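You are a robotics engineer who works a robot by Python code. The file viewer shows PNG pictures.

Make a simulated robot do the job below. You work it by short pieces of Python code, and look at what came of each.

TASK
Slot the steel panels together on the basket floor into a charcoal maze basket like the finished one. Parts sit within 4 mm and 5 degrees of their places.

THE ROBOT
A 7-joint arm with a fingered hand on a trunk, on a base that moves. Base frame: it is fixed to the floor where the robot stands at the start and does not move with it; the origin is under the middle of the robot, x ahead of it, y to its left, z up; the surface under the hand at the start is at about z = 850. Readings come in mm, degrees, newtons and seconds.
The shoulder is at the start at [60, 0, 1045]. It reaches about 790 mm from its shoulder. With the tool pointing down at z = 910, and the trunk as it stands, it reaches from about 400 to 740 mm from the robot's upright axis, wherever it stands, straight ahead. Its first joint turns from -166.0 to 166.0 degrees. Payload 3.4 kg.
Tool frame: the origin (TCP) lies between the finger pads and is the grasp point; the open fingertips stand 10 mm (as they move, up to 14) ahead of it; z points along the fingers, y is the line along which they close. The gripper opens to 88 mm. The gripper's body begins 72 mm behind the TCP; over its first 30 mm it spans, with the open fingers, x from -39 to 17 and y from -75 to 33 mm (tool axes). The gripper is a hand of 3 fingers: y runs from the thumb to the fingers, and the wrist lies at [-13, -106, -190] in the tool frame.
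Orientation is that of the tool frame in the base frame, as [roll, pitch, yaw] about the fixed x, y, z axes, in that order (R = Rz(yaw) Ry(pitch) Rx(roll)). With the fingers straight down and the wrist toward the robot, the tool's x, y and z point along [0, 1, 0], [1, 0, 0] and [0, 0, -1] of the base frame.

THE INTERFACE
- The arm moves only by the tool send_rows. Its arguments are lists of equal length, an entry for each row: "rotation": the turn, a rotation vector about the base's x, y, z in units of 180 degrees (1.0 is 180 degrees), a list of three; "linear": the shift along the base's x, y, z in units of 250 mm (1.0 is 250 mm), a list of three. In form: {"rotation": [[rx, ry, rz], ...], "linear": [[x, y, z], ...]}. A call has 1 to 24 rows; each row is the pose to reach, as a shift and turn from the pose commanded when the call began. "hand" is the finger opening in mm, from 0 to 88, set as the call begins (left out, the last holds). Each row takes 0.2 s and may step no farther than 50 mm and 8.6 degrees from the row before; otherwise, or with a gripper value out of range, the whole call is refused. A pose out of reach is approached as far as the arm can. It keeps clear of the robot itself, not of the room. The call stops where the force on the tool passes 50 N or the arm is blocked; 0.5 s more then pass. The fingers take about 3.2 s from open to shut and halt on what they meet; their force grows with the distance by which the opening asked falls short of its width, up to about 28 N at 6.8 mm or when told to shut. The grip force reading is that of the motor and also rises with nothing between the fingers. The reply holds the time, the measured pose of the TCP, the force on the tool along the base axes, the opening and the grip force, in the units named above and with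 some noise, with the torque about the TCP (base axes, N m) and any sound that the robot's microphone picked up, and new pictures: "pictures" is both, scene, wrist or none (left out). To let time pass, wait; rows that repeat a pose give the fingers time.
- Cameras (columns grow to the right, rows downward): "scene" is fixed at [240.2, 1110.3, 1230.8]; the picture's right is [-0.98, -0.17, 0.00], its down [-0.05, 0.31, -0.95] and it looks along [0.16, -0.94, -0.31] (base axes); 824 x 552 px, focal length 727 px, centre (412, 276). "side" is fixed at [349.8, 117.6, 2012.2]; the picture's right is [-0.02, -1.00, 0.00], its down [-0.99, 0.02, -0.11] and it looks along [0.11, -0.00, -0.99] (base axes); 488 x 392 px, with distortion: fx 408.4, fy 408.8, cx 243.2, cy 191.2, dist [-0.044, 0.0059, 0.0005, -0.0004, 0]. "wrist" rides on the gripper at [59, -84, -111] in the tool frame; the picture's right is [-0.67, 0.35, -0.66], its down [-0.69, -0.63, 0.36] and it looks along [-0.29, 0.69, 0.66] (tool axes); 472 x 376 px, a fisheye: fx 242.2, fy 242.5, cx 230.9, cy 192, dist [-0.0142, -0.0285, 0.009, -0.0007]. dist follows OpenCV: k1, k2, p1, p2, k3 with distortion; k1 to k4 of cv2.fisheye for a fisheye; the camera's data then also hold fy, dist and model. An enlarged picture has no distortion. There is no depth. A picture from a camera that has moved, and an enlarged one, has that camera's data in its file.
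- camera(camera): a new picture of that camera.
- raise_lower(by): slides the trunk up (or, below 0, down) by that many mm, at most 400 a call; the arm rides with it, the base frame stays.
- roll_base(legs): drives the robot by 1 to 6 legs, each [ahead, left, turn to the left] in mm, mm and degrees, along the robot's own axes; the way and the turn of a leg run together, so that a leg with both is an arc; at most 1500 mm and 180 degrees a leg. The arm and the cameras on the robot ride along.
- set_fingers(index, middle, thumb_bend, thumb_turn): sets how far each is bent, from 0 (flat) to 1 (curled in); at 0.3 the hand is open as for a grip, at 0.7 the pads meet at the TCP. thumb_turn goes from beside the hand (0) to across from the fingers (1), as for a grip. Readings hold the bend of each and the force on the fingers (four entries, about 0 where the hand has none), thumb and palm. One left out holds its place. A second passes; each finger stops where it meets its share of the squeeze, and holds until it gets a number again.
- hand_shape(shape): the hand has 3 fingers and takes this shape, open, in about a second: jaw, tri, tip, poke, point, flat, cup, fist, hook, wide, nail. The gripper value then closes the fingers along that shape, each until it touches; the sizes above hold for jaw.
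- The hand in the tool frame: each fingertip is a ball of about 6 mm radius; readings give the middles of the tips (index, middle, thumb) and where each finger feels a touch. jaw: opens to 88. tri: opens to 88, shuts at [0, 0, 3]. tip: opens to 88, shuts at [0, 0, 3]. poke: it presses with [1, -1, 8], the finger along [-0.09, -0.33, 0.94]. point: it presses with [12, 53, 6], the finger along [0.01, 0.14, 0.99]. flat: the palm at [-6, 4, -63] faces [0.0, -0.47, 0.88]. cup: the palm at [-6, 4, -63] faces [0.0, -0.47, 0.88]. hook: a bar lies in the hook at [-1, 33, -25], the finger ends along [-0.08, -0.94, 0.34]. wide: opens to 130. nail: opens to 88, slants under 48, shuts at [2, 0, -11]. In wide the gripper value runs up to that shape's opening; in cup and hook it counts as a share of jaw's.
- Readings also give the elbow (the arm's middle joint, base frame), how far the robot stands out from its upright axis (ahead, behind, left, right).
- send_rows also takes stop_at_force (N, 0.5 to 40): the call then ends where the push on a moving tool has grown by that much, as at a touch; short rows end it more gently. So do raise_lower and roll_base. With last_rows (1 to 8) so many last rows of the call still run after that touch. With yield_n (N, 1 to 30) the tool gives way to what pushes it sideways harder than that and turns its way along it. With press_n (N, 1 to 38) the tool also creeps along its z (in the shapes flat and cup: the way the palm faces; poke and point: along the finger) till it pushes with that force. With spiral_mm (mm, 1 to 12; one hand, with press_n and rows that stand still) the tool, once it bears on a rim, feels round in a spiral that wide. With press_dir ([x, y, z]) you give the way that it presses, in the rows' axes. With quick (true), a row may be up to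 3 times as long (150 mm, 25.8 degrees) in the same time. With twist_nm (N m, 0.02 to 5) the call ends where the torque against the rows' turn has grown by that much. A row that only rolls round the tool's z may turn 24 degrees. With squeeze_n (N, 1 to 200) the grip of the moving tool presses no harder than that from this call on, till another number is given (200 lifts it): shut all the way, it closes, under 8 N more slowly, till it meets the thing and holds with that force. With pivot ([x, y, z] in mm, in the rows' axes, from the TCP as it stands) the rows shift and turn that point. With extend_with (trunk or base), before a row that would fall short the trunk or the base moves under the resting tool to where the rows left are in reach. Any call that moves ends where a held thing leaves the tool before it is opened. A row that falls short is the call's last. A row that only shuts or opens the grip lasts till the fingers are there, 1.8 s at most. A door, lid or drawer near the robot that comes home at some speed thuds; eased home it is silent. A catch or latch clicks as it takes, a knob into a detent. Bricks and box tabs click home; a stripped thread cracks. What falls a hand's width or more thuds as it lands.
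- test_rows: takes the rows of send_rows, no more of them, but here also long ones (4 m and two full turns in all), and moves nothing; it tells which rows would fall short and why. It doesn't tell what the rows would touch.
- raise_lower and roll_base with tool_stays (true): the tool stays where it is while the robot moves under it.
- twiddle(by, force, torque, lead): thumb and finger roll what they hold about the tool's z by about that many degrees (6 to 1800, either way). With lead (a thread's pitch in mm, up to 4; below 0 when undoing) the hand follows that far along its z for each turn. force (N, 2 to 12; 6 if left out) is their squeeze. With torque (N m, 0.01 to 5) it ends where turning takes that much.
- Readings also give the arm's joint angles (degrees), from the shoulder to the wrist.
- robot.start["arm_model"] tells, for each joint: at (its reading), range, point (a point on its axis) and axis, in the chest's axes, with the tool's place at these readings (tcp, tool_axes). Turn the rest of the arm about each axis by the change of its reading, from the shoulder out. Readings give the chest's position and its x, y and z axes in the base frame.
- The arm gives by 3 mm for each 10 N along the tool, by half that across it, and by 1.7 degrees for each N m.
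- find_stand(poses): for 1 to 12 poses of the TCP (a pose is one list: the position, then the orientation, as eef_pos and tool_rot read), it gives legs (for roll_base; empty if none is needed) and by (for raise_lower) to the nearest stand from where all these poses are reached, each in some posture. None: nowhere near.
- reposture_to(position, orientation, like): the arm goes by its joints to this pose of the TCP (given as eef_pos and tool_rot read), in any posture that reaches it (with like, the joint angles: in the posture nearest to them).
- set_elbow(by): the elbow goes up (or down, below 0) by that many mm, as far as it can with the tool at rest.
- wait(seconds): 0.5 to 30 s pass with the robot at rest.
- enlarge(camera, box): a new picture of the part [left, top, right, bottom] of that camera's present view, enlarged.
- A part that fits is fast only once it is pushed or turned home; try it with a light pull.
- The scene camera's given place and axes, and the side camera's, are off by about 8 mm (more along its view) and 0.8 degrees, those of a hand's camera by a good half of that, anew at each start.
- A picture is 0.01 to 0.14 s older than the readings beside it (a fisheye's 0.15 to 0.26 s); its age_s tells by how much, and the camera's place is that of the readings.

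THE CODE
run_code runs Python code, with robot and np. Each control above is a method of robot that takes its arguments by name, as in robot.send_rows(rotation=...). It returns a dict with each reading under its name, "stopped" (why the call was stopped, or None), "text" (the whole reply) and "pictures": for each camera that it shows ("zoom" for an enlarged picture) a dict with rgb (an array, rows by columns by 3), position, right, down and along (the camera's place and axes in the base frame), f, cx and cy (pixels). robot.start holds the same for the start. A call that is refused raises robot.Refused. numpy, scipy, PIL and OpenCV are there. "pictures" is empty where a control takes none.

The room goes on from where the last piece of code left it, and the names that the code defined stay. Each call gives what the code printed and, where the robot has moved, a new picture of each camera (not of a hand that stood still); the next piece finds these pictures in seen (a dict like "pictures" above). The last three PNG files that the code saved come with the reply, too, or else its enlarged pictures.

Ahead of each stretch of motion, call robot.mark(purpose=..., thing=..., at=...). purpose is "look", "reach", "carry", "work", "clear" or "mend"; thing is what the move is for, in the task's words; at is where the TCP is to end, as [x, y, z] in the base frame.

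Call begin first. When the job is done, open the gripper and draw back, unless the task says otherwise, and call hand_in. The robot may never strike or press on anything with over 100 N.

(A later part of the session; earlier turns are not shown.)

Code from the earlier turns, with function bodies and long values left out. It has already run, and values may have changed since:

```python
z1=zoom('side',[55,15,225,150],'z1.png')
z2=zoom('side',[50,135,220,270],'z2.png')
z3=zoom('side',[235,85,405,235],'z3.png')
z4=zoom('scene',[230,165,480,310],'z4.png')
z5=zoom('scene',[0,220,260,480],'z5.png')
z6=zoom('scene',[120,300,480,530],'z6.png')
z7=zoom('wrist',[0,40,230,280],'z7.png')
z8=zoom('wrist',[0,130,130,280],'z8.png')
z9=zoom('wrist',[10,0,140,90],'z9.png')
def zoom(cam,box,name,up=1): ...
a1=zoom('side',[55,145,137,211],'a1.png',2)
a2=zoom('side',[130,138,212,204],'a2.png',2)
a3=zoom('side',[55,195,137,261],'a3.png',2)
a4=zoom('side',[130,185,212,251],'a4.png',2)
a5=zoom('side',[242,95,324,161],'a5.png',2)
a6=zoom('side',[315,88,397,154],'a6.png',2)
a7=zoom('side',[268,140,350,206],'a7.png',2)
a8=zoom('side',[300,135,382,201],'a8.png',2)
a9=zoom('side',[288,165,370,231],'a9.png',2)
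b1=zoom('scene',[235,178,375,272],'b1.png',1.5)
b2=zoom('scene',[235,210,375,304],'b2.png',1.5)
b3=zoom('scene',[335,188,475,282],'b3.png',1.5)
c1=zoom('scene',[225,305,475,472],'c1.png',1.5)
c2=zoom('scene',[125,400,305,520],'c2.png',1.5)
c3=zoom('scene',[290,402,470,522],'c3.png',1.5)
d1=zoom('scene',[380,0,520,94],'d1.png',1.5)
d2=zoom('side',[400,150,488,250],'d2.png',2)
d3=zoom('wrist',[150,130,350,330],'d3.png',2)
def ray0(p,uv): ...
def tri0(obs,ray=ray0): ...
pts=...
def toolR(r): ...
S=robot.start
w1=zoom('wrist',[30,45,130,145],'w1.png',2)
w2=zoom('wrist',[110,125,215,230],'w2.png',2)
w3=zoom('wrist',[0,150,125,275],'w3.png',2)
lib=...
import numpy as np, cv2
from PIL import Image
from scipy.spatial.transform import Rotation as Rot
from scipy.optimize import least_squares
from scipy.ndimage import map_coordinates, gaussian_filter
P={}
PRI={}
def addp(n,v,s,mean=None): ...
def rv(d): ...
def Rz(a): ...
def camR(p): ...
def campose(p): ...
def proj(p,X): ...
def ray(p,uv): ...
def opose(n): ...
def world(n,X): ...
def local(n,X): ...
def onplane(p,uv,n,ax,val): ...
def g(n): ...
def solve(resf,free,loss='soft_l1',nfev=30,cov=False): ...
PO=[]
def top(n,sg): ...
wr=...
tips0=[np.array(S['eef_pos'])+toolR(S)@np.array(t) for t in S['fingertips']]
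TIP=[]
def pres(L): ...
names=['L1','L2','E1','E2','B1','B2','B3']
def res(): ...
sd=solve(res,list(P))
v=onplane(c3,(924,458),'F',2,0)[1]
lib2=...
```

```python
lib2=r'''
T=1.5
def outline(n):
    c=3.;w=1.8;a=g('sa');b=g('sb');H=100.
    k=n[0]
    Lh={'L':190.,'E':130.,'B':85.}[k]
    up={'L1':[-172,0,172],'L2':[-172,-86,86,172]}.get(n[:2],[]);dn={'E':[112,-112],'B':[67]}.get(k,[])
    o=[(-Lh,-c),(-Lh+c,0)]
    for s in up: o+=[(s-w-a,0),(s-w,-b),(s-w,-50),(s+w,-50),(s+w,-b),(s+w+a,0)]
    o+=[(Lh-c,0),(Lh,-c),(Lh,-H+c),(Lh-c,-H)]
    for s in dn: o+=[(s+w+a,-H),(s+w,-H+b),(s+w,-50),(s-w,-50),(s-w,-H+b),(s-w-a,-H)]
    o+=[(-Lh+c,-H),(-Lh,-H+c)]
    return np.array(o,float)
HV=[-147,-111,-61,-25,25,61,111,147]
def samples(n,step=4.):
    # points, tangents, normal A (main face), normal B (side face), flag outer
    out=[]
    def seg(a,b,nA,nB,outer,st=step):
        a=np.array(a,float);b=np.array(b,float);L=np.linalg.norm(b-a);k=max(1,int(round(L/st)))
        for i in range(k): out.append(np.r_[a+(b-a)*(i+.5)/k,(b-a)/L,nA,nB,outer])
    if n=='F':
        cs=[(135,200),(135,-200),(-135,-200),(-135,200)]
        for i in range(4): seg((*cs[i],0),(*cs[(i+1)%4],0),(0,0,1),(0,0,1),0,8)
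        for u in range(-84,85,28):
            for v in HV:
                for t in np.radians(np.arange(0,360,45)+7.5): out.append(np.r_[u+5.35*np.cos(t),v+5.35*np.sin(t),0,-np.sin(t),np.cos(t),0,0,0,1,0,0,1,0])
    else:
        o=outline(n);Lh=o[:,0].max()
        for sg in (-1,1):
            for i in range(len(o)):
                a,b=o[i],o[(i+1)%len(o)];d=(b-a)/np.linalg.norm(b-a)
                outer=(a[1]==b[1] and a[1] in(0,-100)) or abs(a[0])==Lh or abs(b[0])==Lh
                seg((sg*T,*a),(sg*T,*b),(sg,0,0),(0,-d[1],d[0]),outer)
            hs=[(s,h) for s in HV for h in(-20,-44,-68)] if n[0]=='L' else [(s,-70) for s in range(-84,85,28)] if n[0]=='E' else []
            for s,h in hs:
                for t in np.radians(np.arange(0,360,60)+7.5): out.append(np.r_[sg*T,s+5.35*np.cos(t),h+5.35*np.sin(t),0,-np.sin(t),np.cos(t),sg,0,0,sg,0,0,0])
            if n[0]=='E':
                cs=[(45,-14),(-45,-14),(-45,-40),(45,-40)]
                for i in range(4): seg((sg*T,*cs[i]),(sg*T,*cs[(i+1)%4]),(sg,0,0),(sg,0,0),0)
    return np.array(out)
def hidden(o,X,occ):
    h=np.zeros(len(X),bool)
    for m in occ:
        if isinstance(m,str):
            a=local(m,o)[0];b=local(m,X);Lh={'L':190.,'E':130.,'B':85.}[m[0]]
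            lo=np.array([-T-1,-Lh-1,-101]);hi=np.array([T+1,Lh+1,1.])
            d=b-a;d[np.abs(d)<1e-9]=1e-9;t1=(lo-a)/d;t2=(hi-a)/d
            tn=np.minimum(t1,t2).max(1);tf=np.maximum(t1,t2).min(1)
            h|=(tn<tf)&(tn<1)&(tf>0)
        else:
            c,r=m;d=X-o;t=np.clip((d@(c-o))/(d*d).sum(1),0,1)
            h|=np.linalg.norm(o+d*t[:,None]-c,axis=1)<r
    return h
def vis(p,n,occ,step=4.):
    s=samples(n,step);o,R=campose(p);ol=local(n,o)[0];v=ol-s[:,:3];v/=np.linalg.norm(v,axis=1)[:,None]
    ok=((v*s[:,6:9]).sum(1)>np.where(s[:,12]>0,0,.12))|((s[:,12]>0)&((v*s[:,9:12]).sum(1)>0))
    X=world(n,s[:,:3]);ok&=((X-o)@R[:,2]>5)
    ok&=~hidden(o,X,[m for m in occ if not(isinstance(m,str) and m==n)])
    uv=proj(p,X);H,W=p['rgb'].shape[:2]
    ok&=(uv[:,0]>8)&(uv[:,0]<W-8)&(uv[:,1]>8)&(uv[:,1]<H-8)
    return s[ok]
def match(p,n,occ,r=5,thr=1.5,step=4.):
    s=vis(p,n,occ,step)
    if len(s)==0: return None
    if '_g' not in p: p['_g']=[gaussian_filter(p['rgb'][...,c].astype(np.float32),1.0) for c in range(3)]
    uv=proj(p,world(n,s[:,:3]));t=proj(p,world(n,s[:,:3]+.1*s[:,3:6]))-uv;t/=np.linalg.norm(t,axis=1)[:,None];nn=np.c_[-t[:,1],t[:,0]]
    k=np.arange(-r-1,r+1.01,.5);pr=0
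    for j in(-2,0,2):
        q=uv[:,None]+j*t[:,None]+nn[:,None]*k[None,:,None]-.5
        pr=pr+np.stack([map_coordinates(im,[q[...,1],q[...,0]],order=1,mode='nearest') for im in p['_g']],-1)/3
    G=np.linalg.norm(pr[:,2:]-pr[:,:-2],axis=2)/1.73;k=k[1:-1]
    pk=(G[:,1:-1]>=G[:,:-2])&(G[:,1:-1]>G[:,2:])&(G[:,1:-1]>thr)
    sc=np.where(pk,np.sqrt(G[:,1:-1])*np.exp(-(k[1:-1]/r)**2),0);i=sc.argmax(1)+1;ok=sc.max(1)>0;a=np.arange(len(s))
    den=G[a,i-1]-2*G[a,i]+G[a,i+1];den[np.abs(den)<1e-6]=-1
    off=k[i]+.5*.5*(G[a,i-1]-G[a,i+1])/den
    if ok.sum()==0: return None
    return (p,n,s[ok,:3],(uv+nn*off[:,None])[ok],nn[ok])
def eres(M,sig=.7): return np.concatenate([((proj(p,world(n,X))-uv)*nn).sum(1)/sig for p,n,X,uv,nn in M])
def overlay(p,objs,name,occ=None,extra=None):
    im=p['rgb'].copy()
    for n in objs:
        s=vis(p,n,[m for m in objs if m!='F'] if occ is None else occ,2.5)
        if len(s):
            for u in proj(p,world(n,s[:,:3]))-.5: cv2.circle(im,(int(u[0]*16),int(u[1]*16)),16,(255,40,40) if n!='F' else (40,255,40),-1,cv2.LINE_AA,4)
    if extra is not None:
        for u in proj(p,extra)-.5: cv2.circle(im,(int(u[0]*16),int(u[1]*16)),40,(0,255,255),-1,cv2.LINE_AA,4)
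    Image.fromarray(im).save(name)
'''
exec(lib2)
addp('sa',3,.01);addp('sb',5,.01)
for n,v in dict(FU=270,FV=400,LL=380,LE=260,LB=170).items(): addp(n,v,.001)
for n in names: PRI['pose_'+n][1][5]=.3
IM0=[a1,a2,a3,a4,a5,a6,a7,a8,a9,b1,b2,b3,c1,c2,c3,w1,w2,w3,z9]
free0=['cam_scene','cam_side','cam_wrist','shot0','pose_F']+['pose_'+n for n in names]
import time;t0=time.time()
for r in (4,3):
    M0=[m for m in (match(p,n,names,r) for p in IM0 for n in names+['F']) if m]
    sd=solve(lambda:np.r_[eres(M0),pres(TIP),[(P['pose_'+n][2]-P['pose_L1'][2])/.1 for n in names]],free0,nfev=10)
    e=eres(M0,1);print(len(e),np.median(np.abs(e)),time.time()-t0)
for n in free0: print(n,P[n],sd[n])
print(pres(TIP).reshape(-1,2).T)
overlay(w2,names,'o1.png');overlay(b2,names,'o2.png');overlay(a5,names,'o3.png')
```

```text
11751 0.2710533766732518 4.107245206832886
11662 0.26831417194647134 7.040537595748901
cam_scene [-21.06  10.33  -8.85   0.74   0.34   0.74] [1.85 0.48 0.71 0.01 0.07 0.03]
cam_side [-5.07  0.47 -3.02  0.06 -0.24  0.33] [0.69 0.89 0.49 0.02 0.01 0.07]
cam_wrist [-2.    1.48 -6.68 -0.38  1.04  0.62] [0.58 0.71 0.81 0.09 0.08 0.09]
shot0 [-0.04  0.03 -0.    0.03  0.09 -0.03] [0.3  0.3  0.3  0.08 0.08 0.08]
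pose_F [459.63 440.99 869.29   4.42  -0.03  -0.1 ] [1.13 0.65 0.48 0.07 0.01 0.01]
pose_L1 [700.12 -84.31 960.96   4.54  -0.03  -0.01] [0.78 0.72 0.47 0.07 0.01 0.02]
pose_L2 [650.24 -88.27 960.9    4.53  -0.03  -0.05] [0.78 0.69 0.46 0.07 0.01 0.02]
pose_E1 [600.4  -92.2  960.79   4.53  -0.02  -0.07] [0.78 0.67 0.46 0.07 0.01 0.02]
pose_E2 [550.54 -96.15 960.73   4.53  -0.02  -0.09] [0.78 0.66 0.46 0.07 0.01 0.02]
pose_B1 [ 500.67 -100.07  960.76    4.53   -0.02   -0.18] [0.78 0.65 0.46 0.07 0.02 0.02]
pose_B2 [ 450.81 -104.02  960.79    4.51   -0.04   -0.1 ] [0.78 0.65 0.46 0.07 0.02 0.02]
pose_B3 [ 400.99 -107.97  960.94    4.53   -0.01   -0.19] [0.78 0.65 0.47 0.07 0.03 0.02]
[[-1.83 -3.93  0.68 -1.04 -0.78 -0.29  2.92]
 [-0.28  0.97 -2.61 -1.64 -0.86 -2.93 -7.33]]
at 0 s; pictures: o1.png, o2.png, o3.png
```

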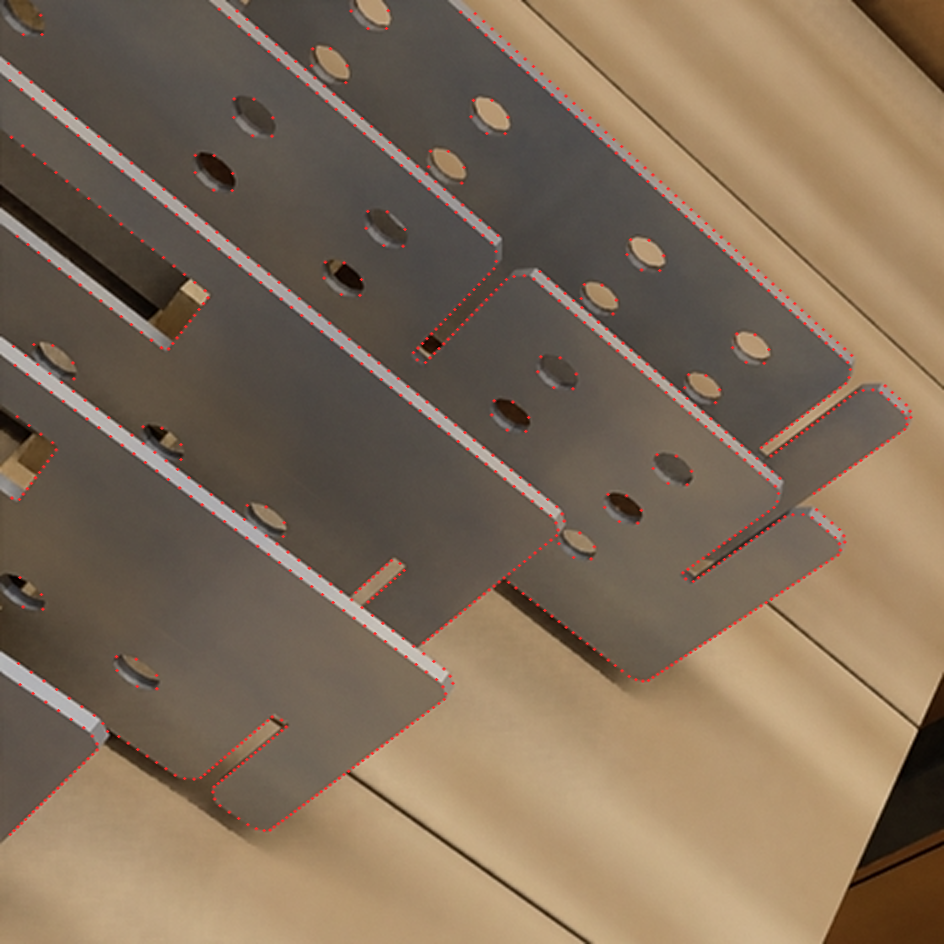

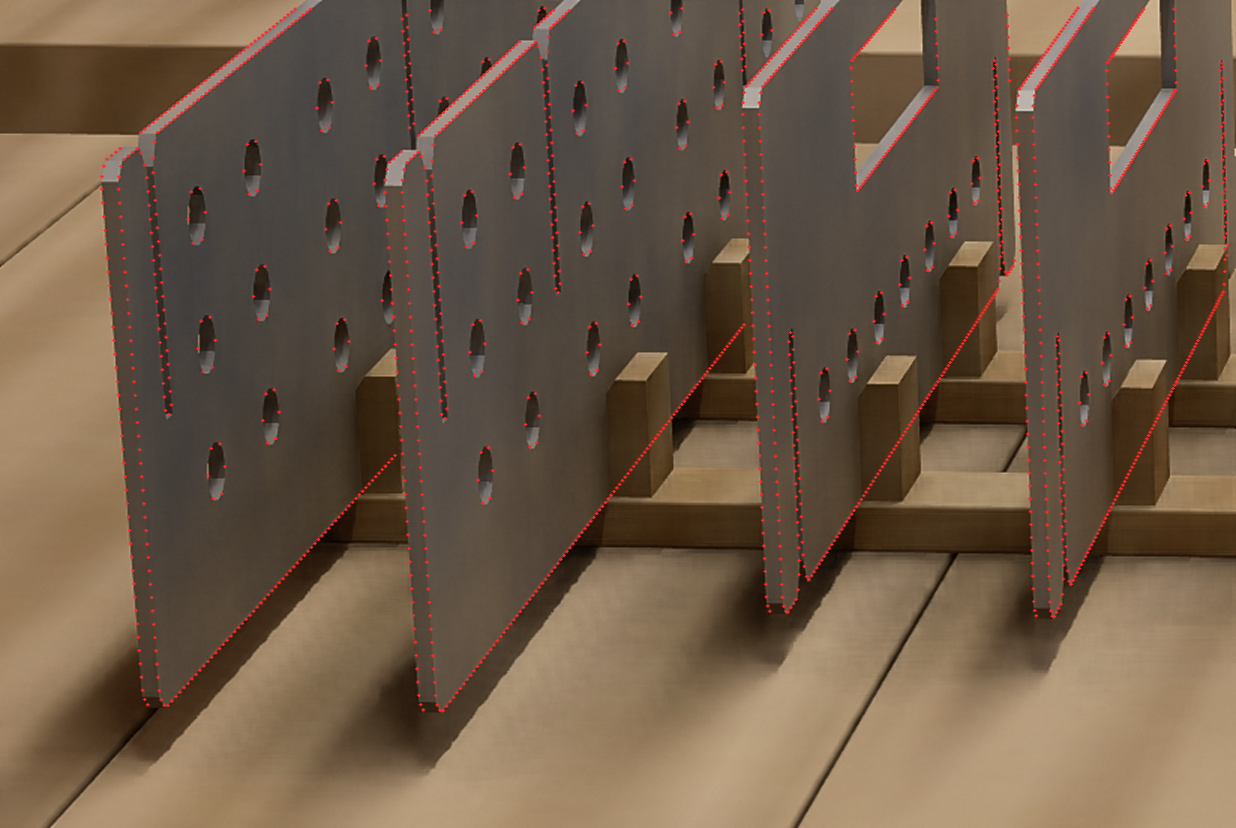

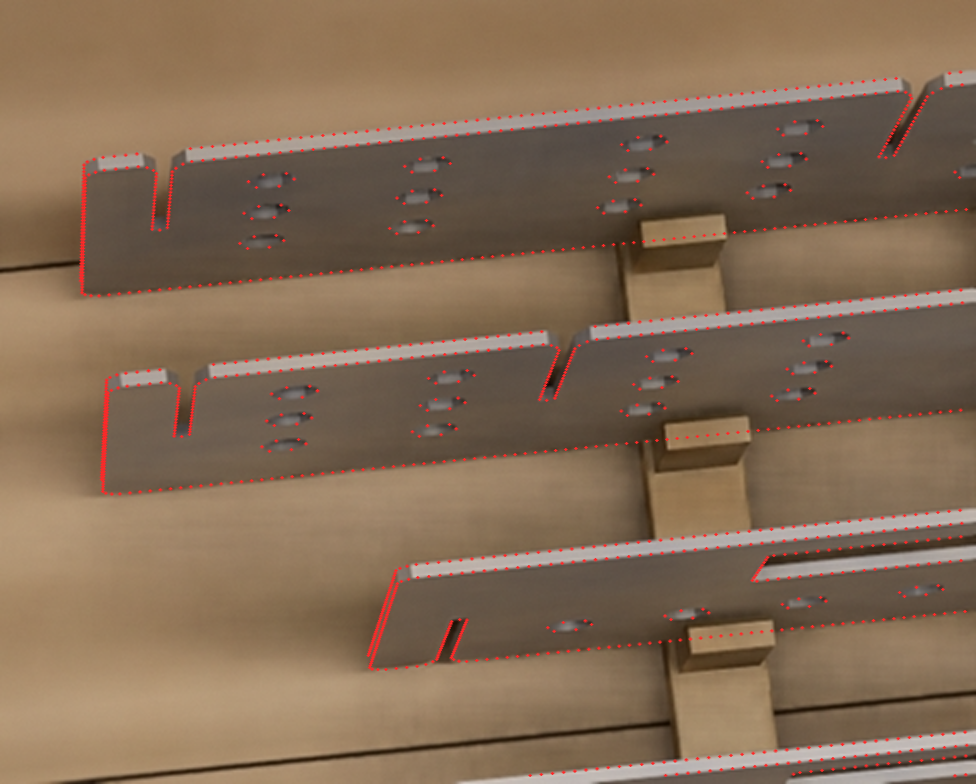

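```python
lib3=r'''
def proj(p,X):
    o,R=campose(p);Y=(np.atleast_2d(X)-o)@R;k=P['int_'+p['cam']]/100
    xy=Y[:,:2]/Y[:,2:3]
    if p['cam']=='wrist':
        r=np.linalg.norm(xy,axis=1)[:,None]+1e-12;th=np.arctan(r)
        q=xy/r*th*(1+k[3])+k[4:6];th2=np.linalg.norm(q,axis=1)[:,None]+1e-12;xy=q/th2*np.tan(np.minimum(th2,1.56))
    xy=xy*(1+k[0])+k[1:3]
    return xy*p['f']+[p['cx'],p['cy']]
def ray(p,uv):
    o,R=campose(p);k=P['int_'+p['cam']]/100
    xy=((np.array(uv,float)-[p['cx'],p['cy']])/p['f']-k[1:3])/(1+k[0])
    if p['cam']=='wrist':
        r=np.linalg.norm(xy);q=(xy/r*np.arctan(r)-k[4:6])/(1+k[3]);th=np.linalg.norm(q);xy=q/th*np.tan(th)
    d=R@np.r_[xy,1];return o,d/np.linalg.norm(d)
def rob(r): return np.sign(r)*np.sqrt(2*np.log1p(r*r/2))
'''
exec(lib3)
addp('int_scene',np.zeros(3),[.5,.5,.5]);addp('int_side',np.zeros(3),[.5,.5,.5]);addp('int_wrist',np.zeros(6),.5)
free0=['cam_scene','cam_side','cam_wrist','int_scene','int_side','int_wrist','shot0','pose_F']+['pose_'+n for n in names]
for r in (5,3,3):
    M0=[m for m in (match(p,n,names,r) for p in IM0 for n in names+['F']) if m]
    sd=solve(lambda:np.r_[rob(eres(M0,.4))*.3,pres(TIP),[(P['pose_'+n][2]-P['pose_L1'][2])/.1 for n in names]],free0,loss='linear',nfev=15)
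    e=eres(M0,1);print(len(e),np.median(np.abs(e)))
for n in free0: print(n,P[n],sd[n])
print(pres(TIP).reshape(-1,2).T)
print([round(float(np.median(np.abs(eres([m for m in M0 if m[0] is p],1)))),2) for p in IM0])
overlay(w2,names,'o1.png');overlay(w3,names,'o2.png');overlay(c1,names+['F'],'o3.png')
```

```text
11802 0.27136944262338625
11669 0.2678375763184381
11666 0.26716378121074225
cam_scene [-36.41  10.13  -8.92   0.96   0.94   0.87] [2.32 0.5  1.18 0.14 0.07 0.03]
cam_side [-6.14 -6.04 -1.06  0.08 -0.19  0.85] [1.03 0.78 3.04 0.06 0.02 0.1 ]
cam_wrist [-1.85 -1.25 -4.68 -0.64  1.02  0.96] [0.49 0.52 0.71 0.14 0.14 0.1 ]
int_scene [ 0.07  0.14 -0.41] [0.11 0.09 0.24]
int_side [-0.08 -0.   -0.13] [0.27 0.09 0.1 ]
int_wrist [-0.14 -0.23 -0.11  0.26  0.01 -0.17] [0.12 0.15 0.07 0.16 0.18 0.16]
shot0 [-0.01  0.03  0.    0.01  0.03 -0.04] [0.3  0.3  0.3  0.08 0.08 0.08]
pose_F [468.24 440.97 868.99   3.89  -0.01  -0.05] [1.19 0.5  0.45 0.1  0.01 0.02]
pose_L1 [703.98 -86.54 960.37   4.01  -0.01   0.06] [0.43 0.66 0.43 0.1  0.02 0.04]
pose_L2 [654.06 -89.99 960.36   4.    -0.01   0.01] [0.42 0.61 0.42 0.1  0.02 0.04]
pose_E1 [604.17 -93.45 960.32   4.    -0.01  -0.02] [0.41 0.56 0.42 0.1  0.02 0.03]
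pose_E2 [554.27 -96.91 960.3    4.    -0.02  -0.04] [0.41 0.52 0.42 0.1  0.02 0.03]
pose_B1 [ 504.36 -100.36  960.36    4.     -0.01   -0.13] [0.4  0.49 0.43 0.1  0.03 0.04]
pose_B2 [ 454.47 -103.87  960.37    3.99   -0.01   -0.07] [0.4  0.48 0.43 0.1  0.03 0.04]
pose_B3 [ 404.64 -107.36  960.38    4.     -0.     -0.13] [0.4  0.49 0.44 0.1  0.03 0.04]
[[ 2.1   0.02  1.84 -0.77 -1.49 -0.81  2.33]
 [-0.25  0.87 -0.21  0.67  0.77 -1.33 -2.8 ]]
[0.43, 0.48, 0.5, 0.46, 0.43, 0.35, 0.35, 0.42, 0.37, 0.2, 0.2, 0.19, 0.49, 0.37, 0.44, 0.17, 0.18, 0.17, 0.36]
at 0 s; pictures: o1.png, o2.png, o3.png
```

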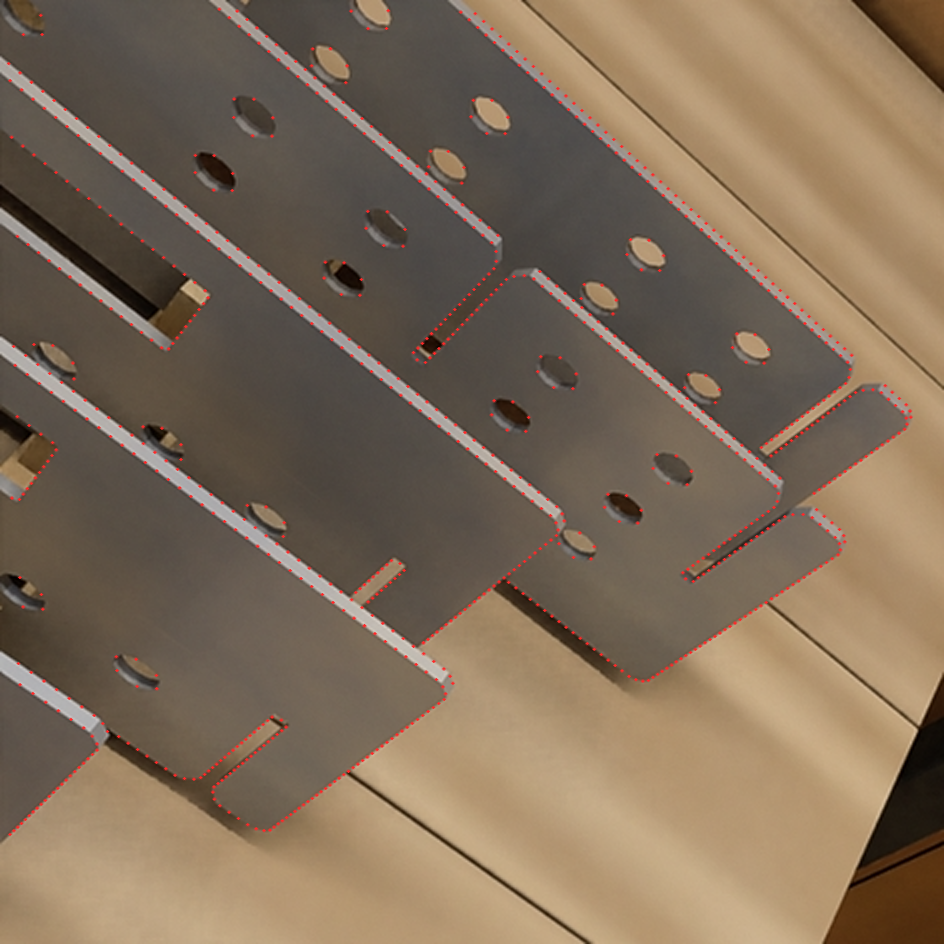

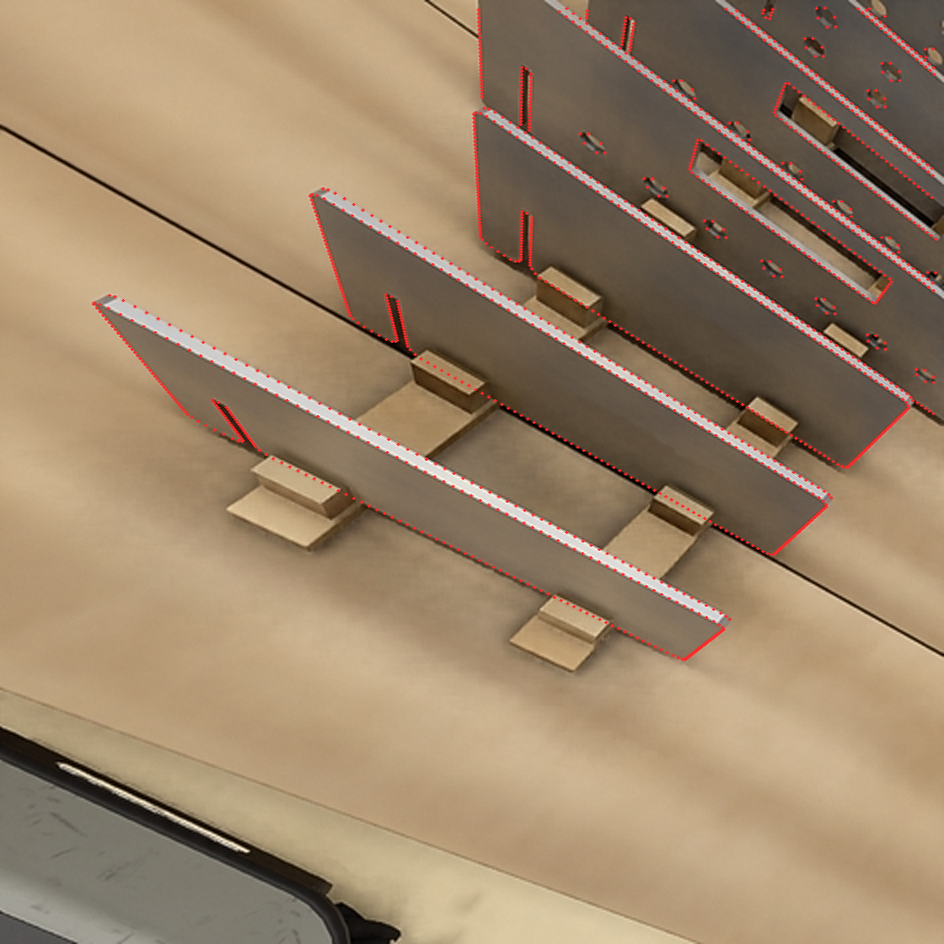

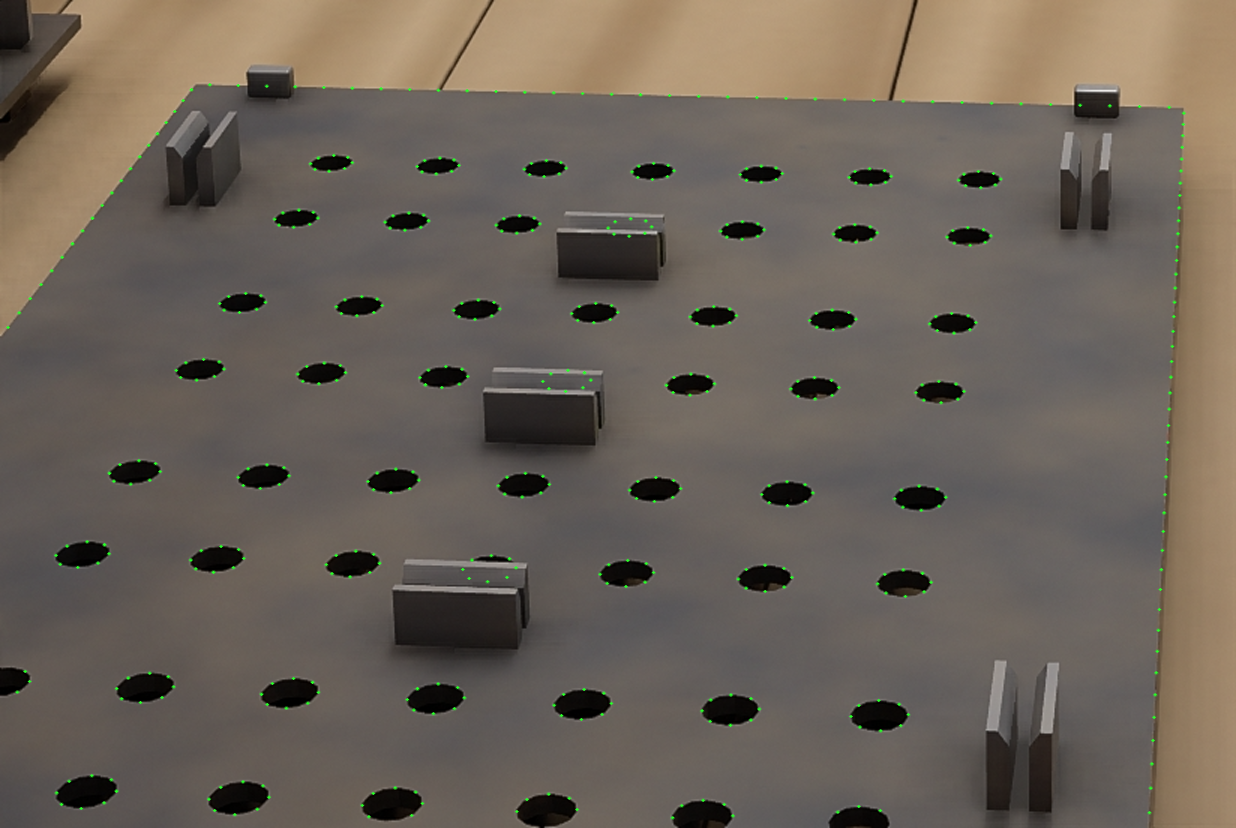

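```python
lib4=r'''
def efit(M,free,extra=None,sig=.4,wt=.3,it=3):
    for i in range(it):
        e=eres(M,sig);s=max(1.,np.median(np.abs(e))*1.5);w=wt/s/np.sqrt(1+(e/s)**2/2)
        sd=solve(lambda:np.r_[eres(M,sig)*w,extra() if extra else []],free,loss='linear',nfev=6)
    return sd
'''
exec(lib4)
for n in ('int_scene','int_side','int_wrist'): PRI[n][1][:]=.15
TIP=[(p,n,f,uv,s*(2 if p is d3 else 1.3)) for p,n,f,uv,s in TIP]
ex0=lambda:np.r_[pres(TIP),[(P['pose_'+n][2]-P['pose_L1'][2])/.1 for n in names]]
sd=efit(M0,free0,ex0)
for n in free0: print(n,P[n],sd[n])
print(pres(TIP).reshape(-1,2).T, np.median(np.abs(eres(M0,1))))
e1=zoom('scene',[440,230,824,552],'e1.png',1.5);e1['cam']='scene'
e2=zoom('side',[20,200,340,392],'e2.png',2);e2['cam']='side'
```

```text
cam_scene [-3.12  9.77 -8.59  0.69 -0.48  0.4 ] [4.32 0.57 0.97 0.07 0.18 0.06]
cam_side [-3.73  1.17 -2.11 -0.13 -0.34 -0.51] [1.02 1.26 1.57 0.05 0.03 0.18]
cam_wrist [-0.66  1.36 -5.08  0.08  0.54  0.06] [0.65 0.71 0.79 0.15 0.12 0.14]
int_scene [-0.08 -0.08  0.01] [0.06 0.07 0.12]
int_side [-0.12  0.    0.07] [0.13 0.07 0.08]
int_wrist [-0.05 -0.05 -0.02  0.03 -0.01 -0.03] [0.08 0.09 0.06 0.1  0.12 0.11]
shot0 [-0.02  0.    0.01 -0.01 -0.02 -0.01] [0.3  0.3  0.3  0.08 0.08 0.08]
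pose_F [451.28 441.49 869.45   5.27   0.01   0.  ] [2.17 0.73 0.55 0.18 0.01 0.02]
pose_L1 [699.66 -80.23 960.48   5.38  -0.01   0.04] [0.67 1.1  0.53 0.18 0.02 0.03]
pose_L2 [649.86 -84.92 960.48   5.37   0.     0.03] [0.66 0.98 0.53 0.18 0.02 0.03]
pose_E1 [600.1  -89.6  960.44   5.37  -0.     0.03] [0.65 0.89 0.53 0.18 0.02 0.03]
pose_E2 [550.31 -94.29 960.44   5.37  -0.     0.02] [0.64 0.8  0.53 0.18 0.02 0.03]
pose_B1 [500.52 -98.94 960.48   5.37  -0.    -0.04] [0.63 0.75 0.53 0.18 0.03 0.03]
pose_B2 [ 450.74 -103.65  960.51    5.35   -0.01    0.01] [0.62 0.72 0.54 0.18 0.03 0.03]
pose_B3 [ 400.99 -108.33  960.51    5.37   -0.     -0.04] [0.61 0.74 0.54 0.18 0.03 0.03]
[[ 1.35 -0.17  0.25  0.06 -0.36 -0.1   0.34]
 [-0.32  0.42 -0.14  0.45  0.68 -0.26 -2.17]] 0.24627779559365082
e1.png (828, 1236, 3) 1868.3999999999999 176.55 118.35000000000001
e2.png (784, 976, 3) 1222.0 682.4 166.4
at 0 s; pictures: e1.png, e2.png
```

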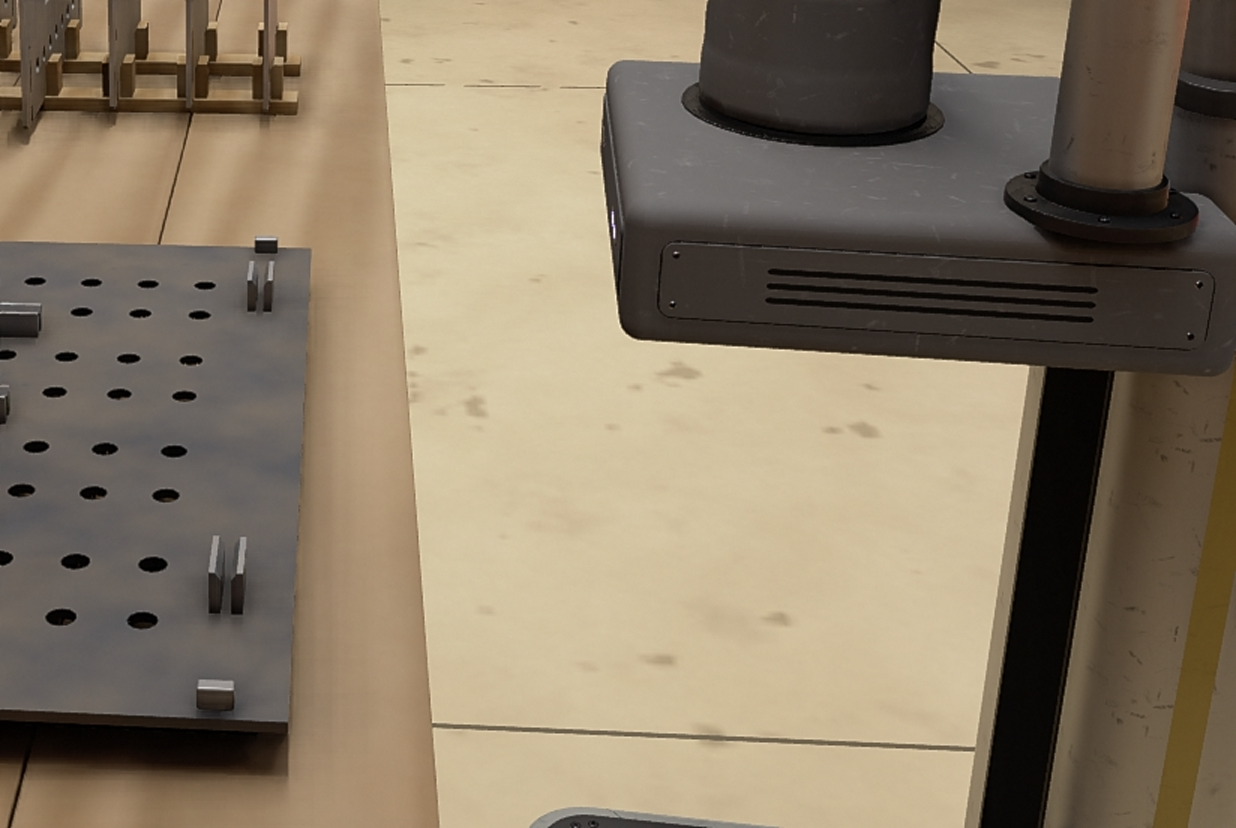

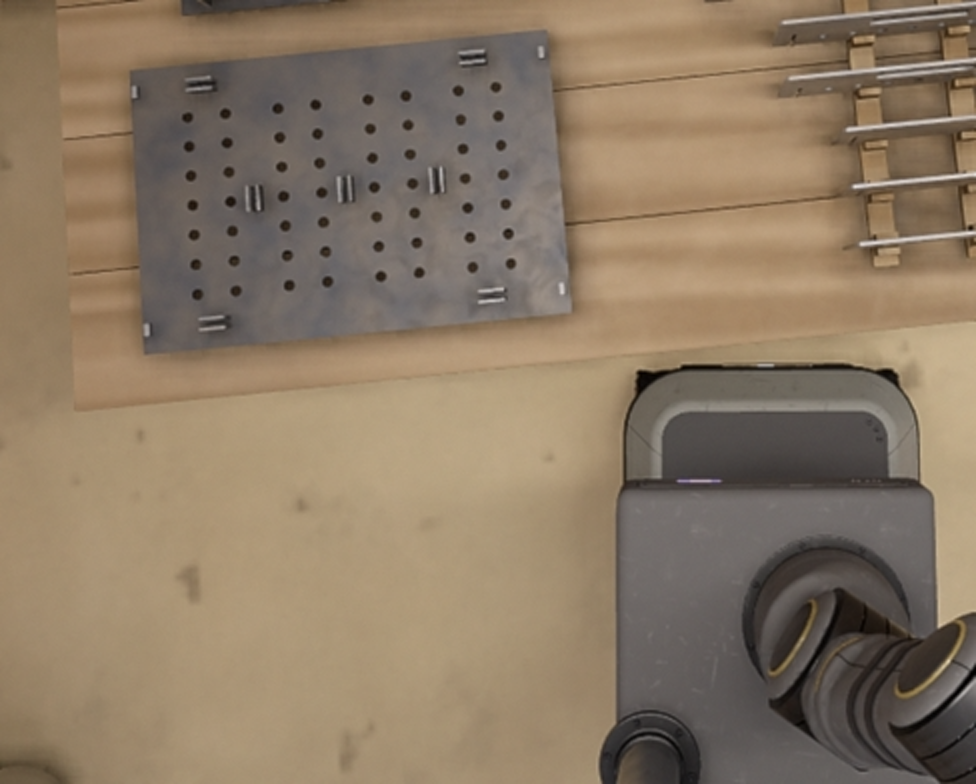

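```python
print('table edge',onplane(e2,(76,411),None,2,850),onplane(e2,(970,323),None,2,850))
print('platform',tri0([(e2,(622,490)),(e1,(622,215))],ray))
print('finished',onplane(z1,(67,364),'F',2,0),onplane(z1,(458,325),'F',2,0),[onplane(z1,q,'F',2,100) for q in [(135,151),(145,321),(219,52),(229,222),(315,133),(328,303),(39,69),(55,331),(397,35),(420,295)]])
AM=robot.start['arm_model']
q0=np.array(AM['at']);ax=np.array(AM['axis']);ax/=np.linalg.norm(ax,axis=1)[:,None];pt=np.array(AM['point']);rng=np.array(AM['range'])
def fk(q):
    p=np.array(AM['tcp'],float);R=np.array(AM['tool_axes'],float).T
    for i in range(6,-1,-1):
        Q=rv(ax[i]*(q[i]-q0[i]));p=Q@(p-pt[i])+pt[i];R=Q@R
    return p,R
def TR(yaw,tilt=0): return Rz(yaw)@np.array([[0,1,0],[1,0,0],[0,0,-1.]]).T@rv([0,tilt,0])
def rpy(R): return [float(a) for a in Rot.from_matrix(R).as_euler('xyz',degrees=True)]
def ik(p,R,stand,qs):
    Q=Rz(stand[3]);pl=Q.T@(np.array(p)-stand[:3]);Rl=Q.T@R
    def f(q):
        a,B=fk(q);return np.r_[a-pl,Rot.from_matrix(B@Rl.T).as_rotvec()*300,(q-qs)*.01]
    s=least_squares(f,np.clip(qs,rng[:,0]+1,rng[:,1]-1),bounds=(rng[:,0],rng[:,1]));return s.x,np.linalg.norm(s.fun[:6])
yw=5.3
def keyposes():
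    K=[]
    for n,(u,v,a) in dict(L1=(112,0,0),L2=(-112,0,0),E1=(0,172,90),E2=(0,-172,90),B1=(-45,86,90),B2=(-45,-86,90),B3=(45,0,-90)).items():
        for dz in(-25,60): K.append((n+' pick',world(n,[0,0,dz])[0],TR(yw)))
        for dz in(200,75): K.append((n+' place',world('F',[u,v,dz])[0],TR(yw+a)))
    return K
for st in ([40,130,1046,5],[60,130,1046,5],[60,130,1110,5]):
    print(st)
    for k,p,R in keyposes():
        qs=q0.copy();qs[0]=-np.degrees(np.arctan2(p[1]-st[1],p[0]-60));qs[[2,4,6]]=0
        q,e=ik(p,R,np.array(st,float),qs)
        w=p+R@[-13,-106,-190]
        print(k,p.round(),q.round(),round(e,1),round(np.linalg.norm(w-np.array(st[:3])-Rz(st[3])@[60,0,0])))
K=keyposes()
print(robot.find_stand(poses=[list(map(float,p))+rpy(R) for k,p,R in [K[i] for i in(0,1,3,7,10,11,15,19,24)]])['text'])
print(robot.find_stand(poses=[list(map(float,p))+rpy(R) for k,p,R in [K[i] for i in(24,26,27)]])['text'])
```

```text
table edge [245.87 698.81 850.  ] [ 322.73 -144.52  850.  ]
platform (array([176.45, 183.05, 879.64]), [1.69, 1.69])
finished [183.45 148.2    0.  ] [ 184.29 -251.4     0.  ] [array([355.03,  32.79, 100.  ]), array([189.5 ,  33.55, 100.  ]), array([445.29, -53.25, 100.  ]), array([276.79, -51.08, 100.  ]), array([ 355.62, -138.38,  100.  ]), array([ 189.65, -137.65,  100.  ]), array([445.6 , 119.21, 100.  ]), array([188.34, 117.68, 100.  ]), array([ 445.16, -224.1 ,  100.  ]), array([ 188.73, -223.75,  100.  ])]
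[40, 130, 1046, 5]
L1 pick [700. -80. 935.] [ 36.  58.  14.  44.  10.  47. -38.] 0.0 556
L1 pick [ 700.  -80. 1020.] [ 33.  61.  10.  23.  10.  64. -33.] 0.0 574
L1 place [ 563.  452. 1069.] [-43.  28. -13.  69. -16.  53.  39.] 0.0 510
L1 place [563. 452. 944.] [-51.  35. -23.  84. -13.  33.  45.] 0.0 472
L2 pick [650. -85. 935.] [ 44.  45.  18.  68.  13.  38. -43.] 0.0 514
L2 pick [ 650.  -85. 1020.] [ 40.  41.  13.  58.  15.  51. -40.] 0.0 534
L2 place [ 340.  431. 1069.] [-45.  -8.  13. 114. -35.  58.  72.] 0.0 372
L2 place [340. 431. 944.] [-55.   2.   4. 127. -51.  41.  95.] 0.0 318
E1 pick [600. -90. 935.] [ 52.  36.  21.  83.  17.  33. -51.] 0.0 474
E1 pick [ 600.  -90. 1020.] [ 46.  30.  12.  76.  21.  47. -47.] 0.0 495
E1 place [ 435.  613. 1069.] [-35.  46.  16.  41.  16.  68. -49.] 0.0 560
E1 place [435. 613. 944.] [-29.  48.  22.  62.  15.  48. -58.] 0.0 525
E2 pick [550. -94. 935.] [ 59.  28.  23.  96.  26.  32. -61.] 0.0 436
E2 pick [ 550.  -94. 1020.] [ 48.  21.   9.  89.  29.  46. -57.] 0.0 459
E2 place [ 467.  270. 1069.] [  1.  10.   0.  93.  38.  80. -99.] 0.0 446
E2 place [467. 270. 944.] [   9.   19.   10.  106.   39.   62. -111.] 0.0 401
B1 pick [501. -99. 935.] [ 59.  20.  15. 106.  39.  34. -76.] 0.0 400
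B1 pick [ 500.  -99. 1020.] [ 48.  13.   2.  99.  36.  47. -66.] 0.0 425
B1 place [ 399.  523. 1069.] [-29.  19.   9.  82.  30.  59. -64.] 0.0 479
B1 place [399. 523. 944.] [-18.  28.  23.  95.  30.  40. -74.] 0.0 438
B2 pick [ 451. -104.  936.] [ 56.  14.   5. 115.  49.  37. -88.] 0.0 368
B2 pick [ 451. -104. 1021.] [ 47.   6.  -5. 108.  40.  49. -74.] 0.0 395
B2 place [ 414.  352. 1069.] [-20.   2.  -7. 102.  39.  71. -89.] 0.0 415
B2 place [414. 352. 944.] [ -11.   12.    3.  115.   46.   53. -105.] 0.0 366
B3 pick [ 401. -108.  936.] [ 56.   8.  -3. 122.  52.  41. -97.] 0.0 341
B3 pick [ 401. -108. 1021.] [ 47.  -0. -12. 114.  41.  52. -81.] 0.0 370
B3 place [ 496.  446. 1069.] [-55.  56. -42.  31.  -0. 115. 113.] 24.8 598
B3 place [496. 446. 944.] [-52.  64. -27.  36.  -7. 106. 123.] 0.0 565
[60, 130, 1046, 5]
L1 pick [700. -80. 935.] [ 39.  52.  15.  56.  11.  42. -40.] 0.0 538
L1 pick [ 700.  -80. 1020.] [ 36.  49.  11.  44.  12.  56. -36.] 0.0 557
L1 place [ 563.  452. 1069.] [-45.  24. -12.  75. -19.  52.  43.] 0.0 497
L1 place [563. 452. 944.] [-54.  32. -24.  89. -16.  32.  48.] 0.0 457
L2 pick [650. -85. 935.] [ 47.  41.  19.  75.  15.  36. -46.] 0.0 497
L2 pick [ 650.  -85. 1020.] [ 42.  36.  13.  66.  17.  49. -42.] 0.0 517
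L2 place [ 340.  431. 1069.] [-44. -11.  16. 115. -34.  59.  74.] 0.0 365
L2 place [340. 431. 944.] [-55.   0.   7. 129. -51.  43.  98.] 0.0 310
E1 pick [600. -90. 935.] [ 55.  33.  22.  89.  21.  32. -54.] 0.0 457
E1 pick [ 600.  -90. 1020.] [ 47.  26.  11.  81.  24.  46. -51.] 0.0 479
E1 place [ 435.  613. 1069.] [-35.  40.  16.  50.  17.  64. -49.] 0.0 547
E1 place [435. 613. 944.] [-29.  45.  23.  69.  16.  44. -57.] 0.0 512
E2 pick [550. -94. 935.] [ 60.  25.  20. 101.  32.  32. -67.] 0.0 420
E2 pick [ 550.  -94. 1020.] [ 48.  17.   6.  93.  32.  46. -61.] 0.0 444
E2 place [ 467.  270. 1069.] [ -3.   6.  -4.  98.  38.  79. -99.] 0.0 428
E2 place [467. 270. 944.] [   6.   15.    6.  111.   41.   61. -113.] 0.0 382
B1 pick [501. -99. 935.] [ 57.  17.  10. 110.  45.  35. -81.] 0.0 386
B1 pick [ 500.  -99. 1020.] [ 47.   9.  -2. 103.  38.  48. -69.] 0.0 412
B1 place [ 399.  523. 1069.] [-32.  15.   7.  86.  31.  58. -64.] 0.0 466
B1 place [399. 523. 944.] [-20.  24.  22. 100.  33.  38. -75.] 0.0 423
B2 pick [ 451. -104.  936.] [ 54.  11.   0. 118.  51.  39. -92.] 0.0 355
B2 pick [ 451. -104. 1021.] [ 45.   3.  -9. 111.  40.  50. -77.] 0.0 383
B2 place [ 414.  352. 1069.] [-25.  -2. -10. 107.  38.  69. -88.] 0.0 399
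B2 place [414. 352. 944.] [ -15.    8.   -0.  120.   47.   52. -106.] 0.0 348
B3 pick [ 401. -108.  936.] [ 55.   6.  -7. 125.  52.  43. -99.] 0.0 329
B3 pick [ 401. -108. 1021.] [ 45.  -3. -16. 117.  40.  53. -83.] 0.0 360
B3 place [ 496.  446. 1069.] [-58.  54. -43.  35.  -0. 115. 114.] 17.4 585
B3 place [496. 446. 944.] [-57.  58. -29.  47.  -6. 102. 125.] 0.0 552
[60, 130, 1110, 5]
L1 pick [700. -80. 935.] [ 41.  58.  19.  59.   9.  34. -42.] 0.0 532
L1 pick [ 700.  -80. 1020.] [ 39.  51.  14.  54.  12.  45. -39.] 0.0 541
L1 place [ 563.  452. 1069.] [-49.  27. -17.  84. -20.  41.  47.] 0.0 473
L1 place [563. 452. 944.] [-61.  41. -33.  92.  -5.  22.  45.] 0.0 449
L2 pick [650. -85. 935.] [ 51.  49.  25.  77.   8.  27. -46.] 0.0 490
L2 pick [ 650.  -85. 1020.] [ 46.  39.  17.  73.  16.  39. -45.] 0.0 500
L2 place [ 340.  431. 1069.] [-48.  -6.  14. 124. -41.  51.  85.] 0.0 332
L2 place [340. 431. 944.] [-65.  10.  -3. 132. -63.  36. 115.] 0.0 298
E1 pick [600. -90. 935.] [ 63.  43.  33.  91.   8.  23. -50.] 0.0 450
E1 pick [ 600.  -90. 1020.] [ 52.  30.  19.  88.  23.  36. -54.] 0.0 461
E1 place [ 435.  613. 1069.] [-32.  41.  19.  62.  17.  53. -54.] 0.0 525
E1 place [435. 613. 944.] [-26.  51.  28.  72.  11.  36. -59.] 0.0 504
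E2 pick [550. -94. 935.] [ 76.  39.  41. 103.   6.  20. -53.] 0.0 413
E2 pick [ 550.  -94. 1020.] [ 55.  22.  15.  99.  34.  36. -67.] 0.0 424
E2 place [ 467.  270. 1069.] [  -0.    9.   -0.  106.   40.   70. -106.] 0.0 400
E2 place [467. 270. 944.] [  17.   24.   19.  114.   39.   51. -118.] 0.0 372
B1 pick [501. -99. 935.] [ 92.  37.  51. 112.   3.  19. -56.] 0.0 378
B1 pick [ 500.  -99. 1020.] [ 53.  15.   6. 109.  43.  38. -79.] 0.0 390
B1 place [ 399.  523. 1069.] [-29.  18.  12.  95.  34.  48. -70.] 0.0 440
B1 place [399. 523. 944.] [ -3.  38.  44. 102.  10.  26. -64.] 0.0 415
B2 pick [ 451. -104.  936.] [108.  37.  61. 120.  -1.  19. -58.] 0.0 346
B2 pick [ 451. -104. 1021.] [ 52.   9.  -3. 117.  48.  42. -88.] 0.0 360
B2 place [ 414.  352. 1069.] [-21.   2.  -7. 115.  42.  61. -97.] 0.0 368
B2 place [414. 352. 944.] [  -4.   17.   11.  123.   52.   43. -116.] 0.0 337
B3 pick [ 401. -108.  936.] [  65.   16.    3.  127.   63.   35. -114.] 0.0 320
B3 pick [ 401. -108. 1021.] [ 52.   3. -10. 123.  49.  46. -95.] 0.0 335
B3 place [ 496.  446. 1069.] [-54.  57. -27.  36.  -8. 112. 122.] 0.0 565
B3 place [496. 446. 944.] [-58.  63. -29.  51.  -3.  94. 128.] 0.0 546
legs: [[225.0, 150.0, 0.0]]
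by: -100.0
legs: [[225.0, 300.0, 0.0]]
by: -100.0
at 0 s; pictures: scene, wrist, side
```

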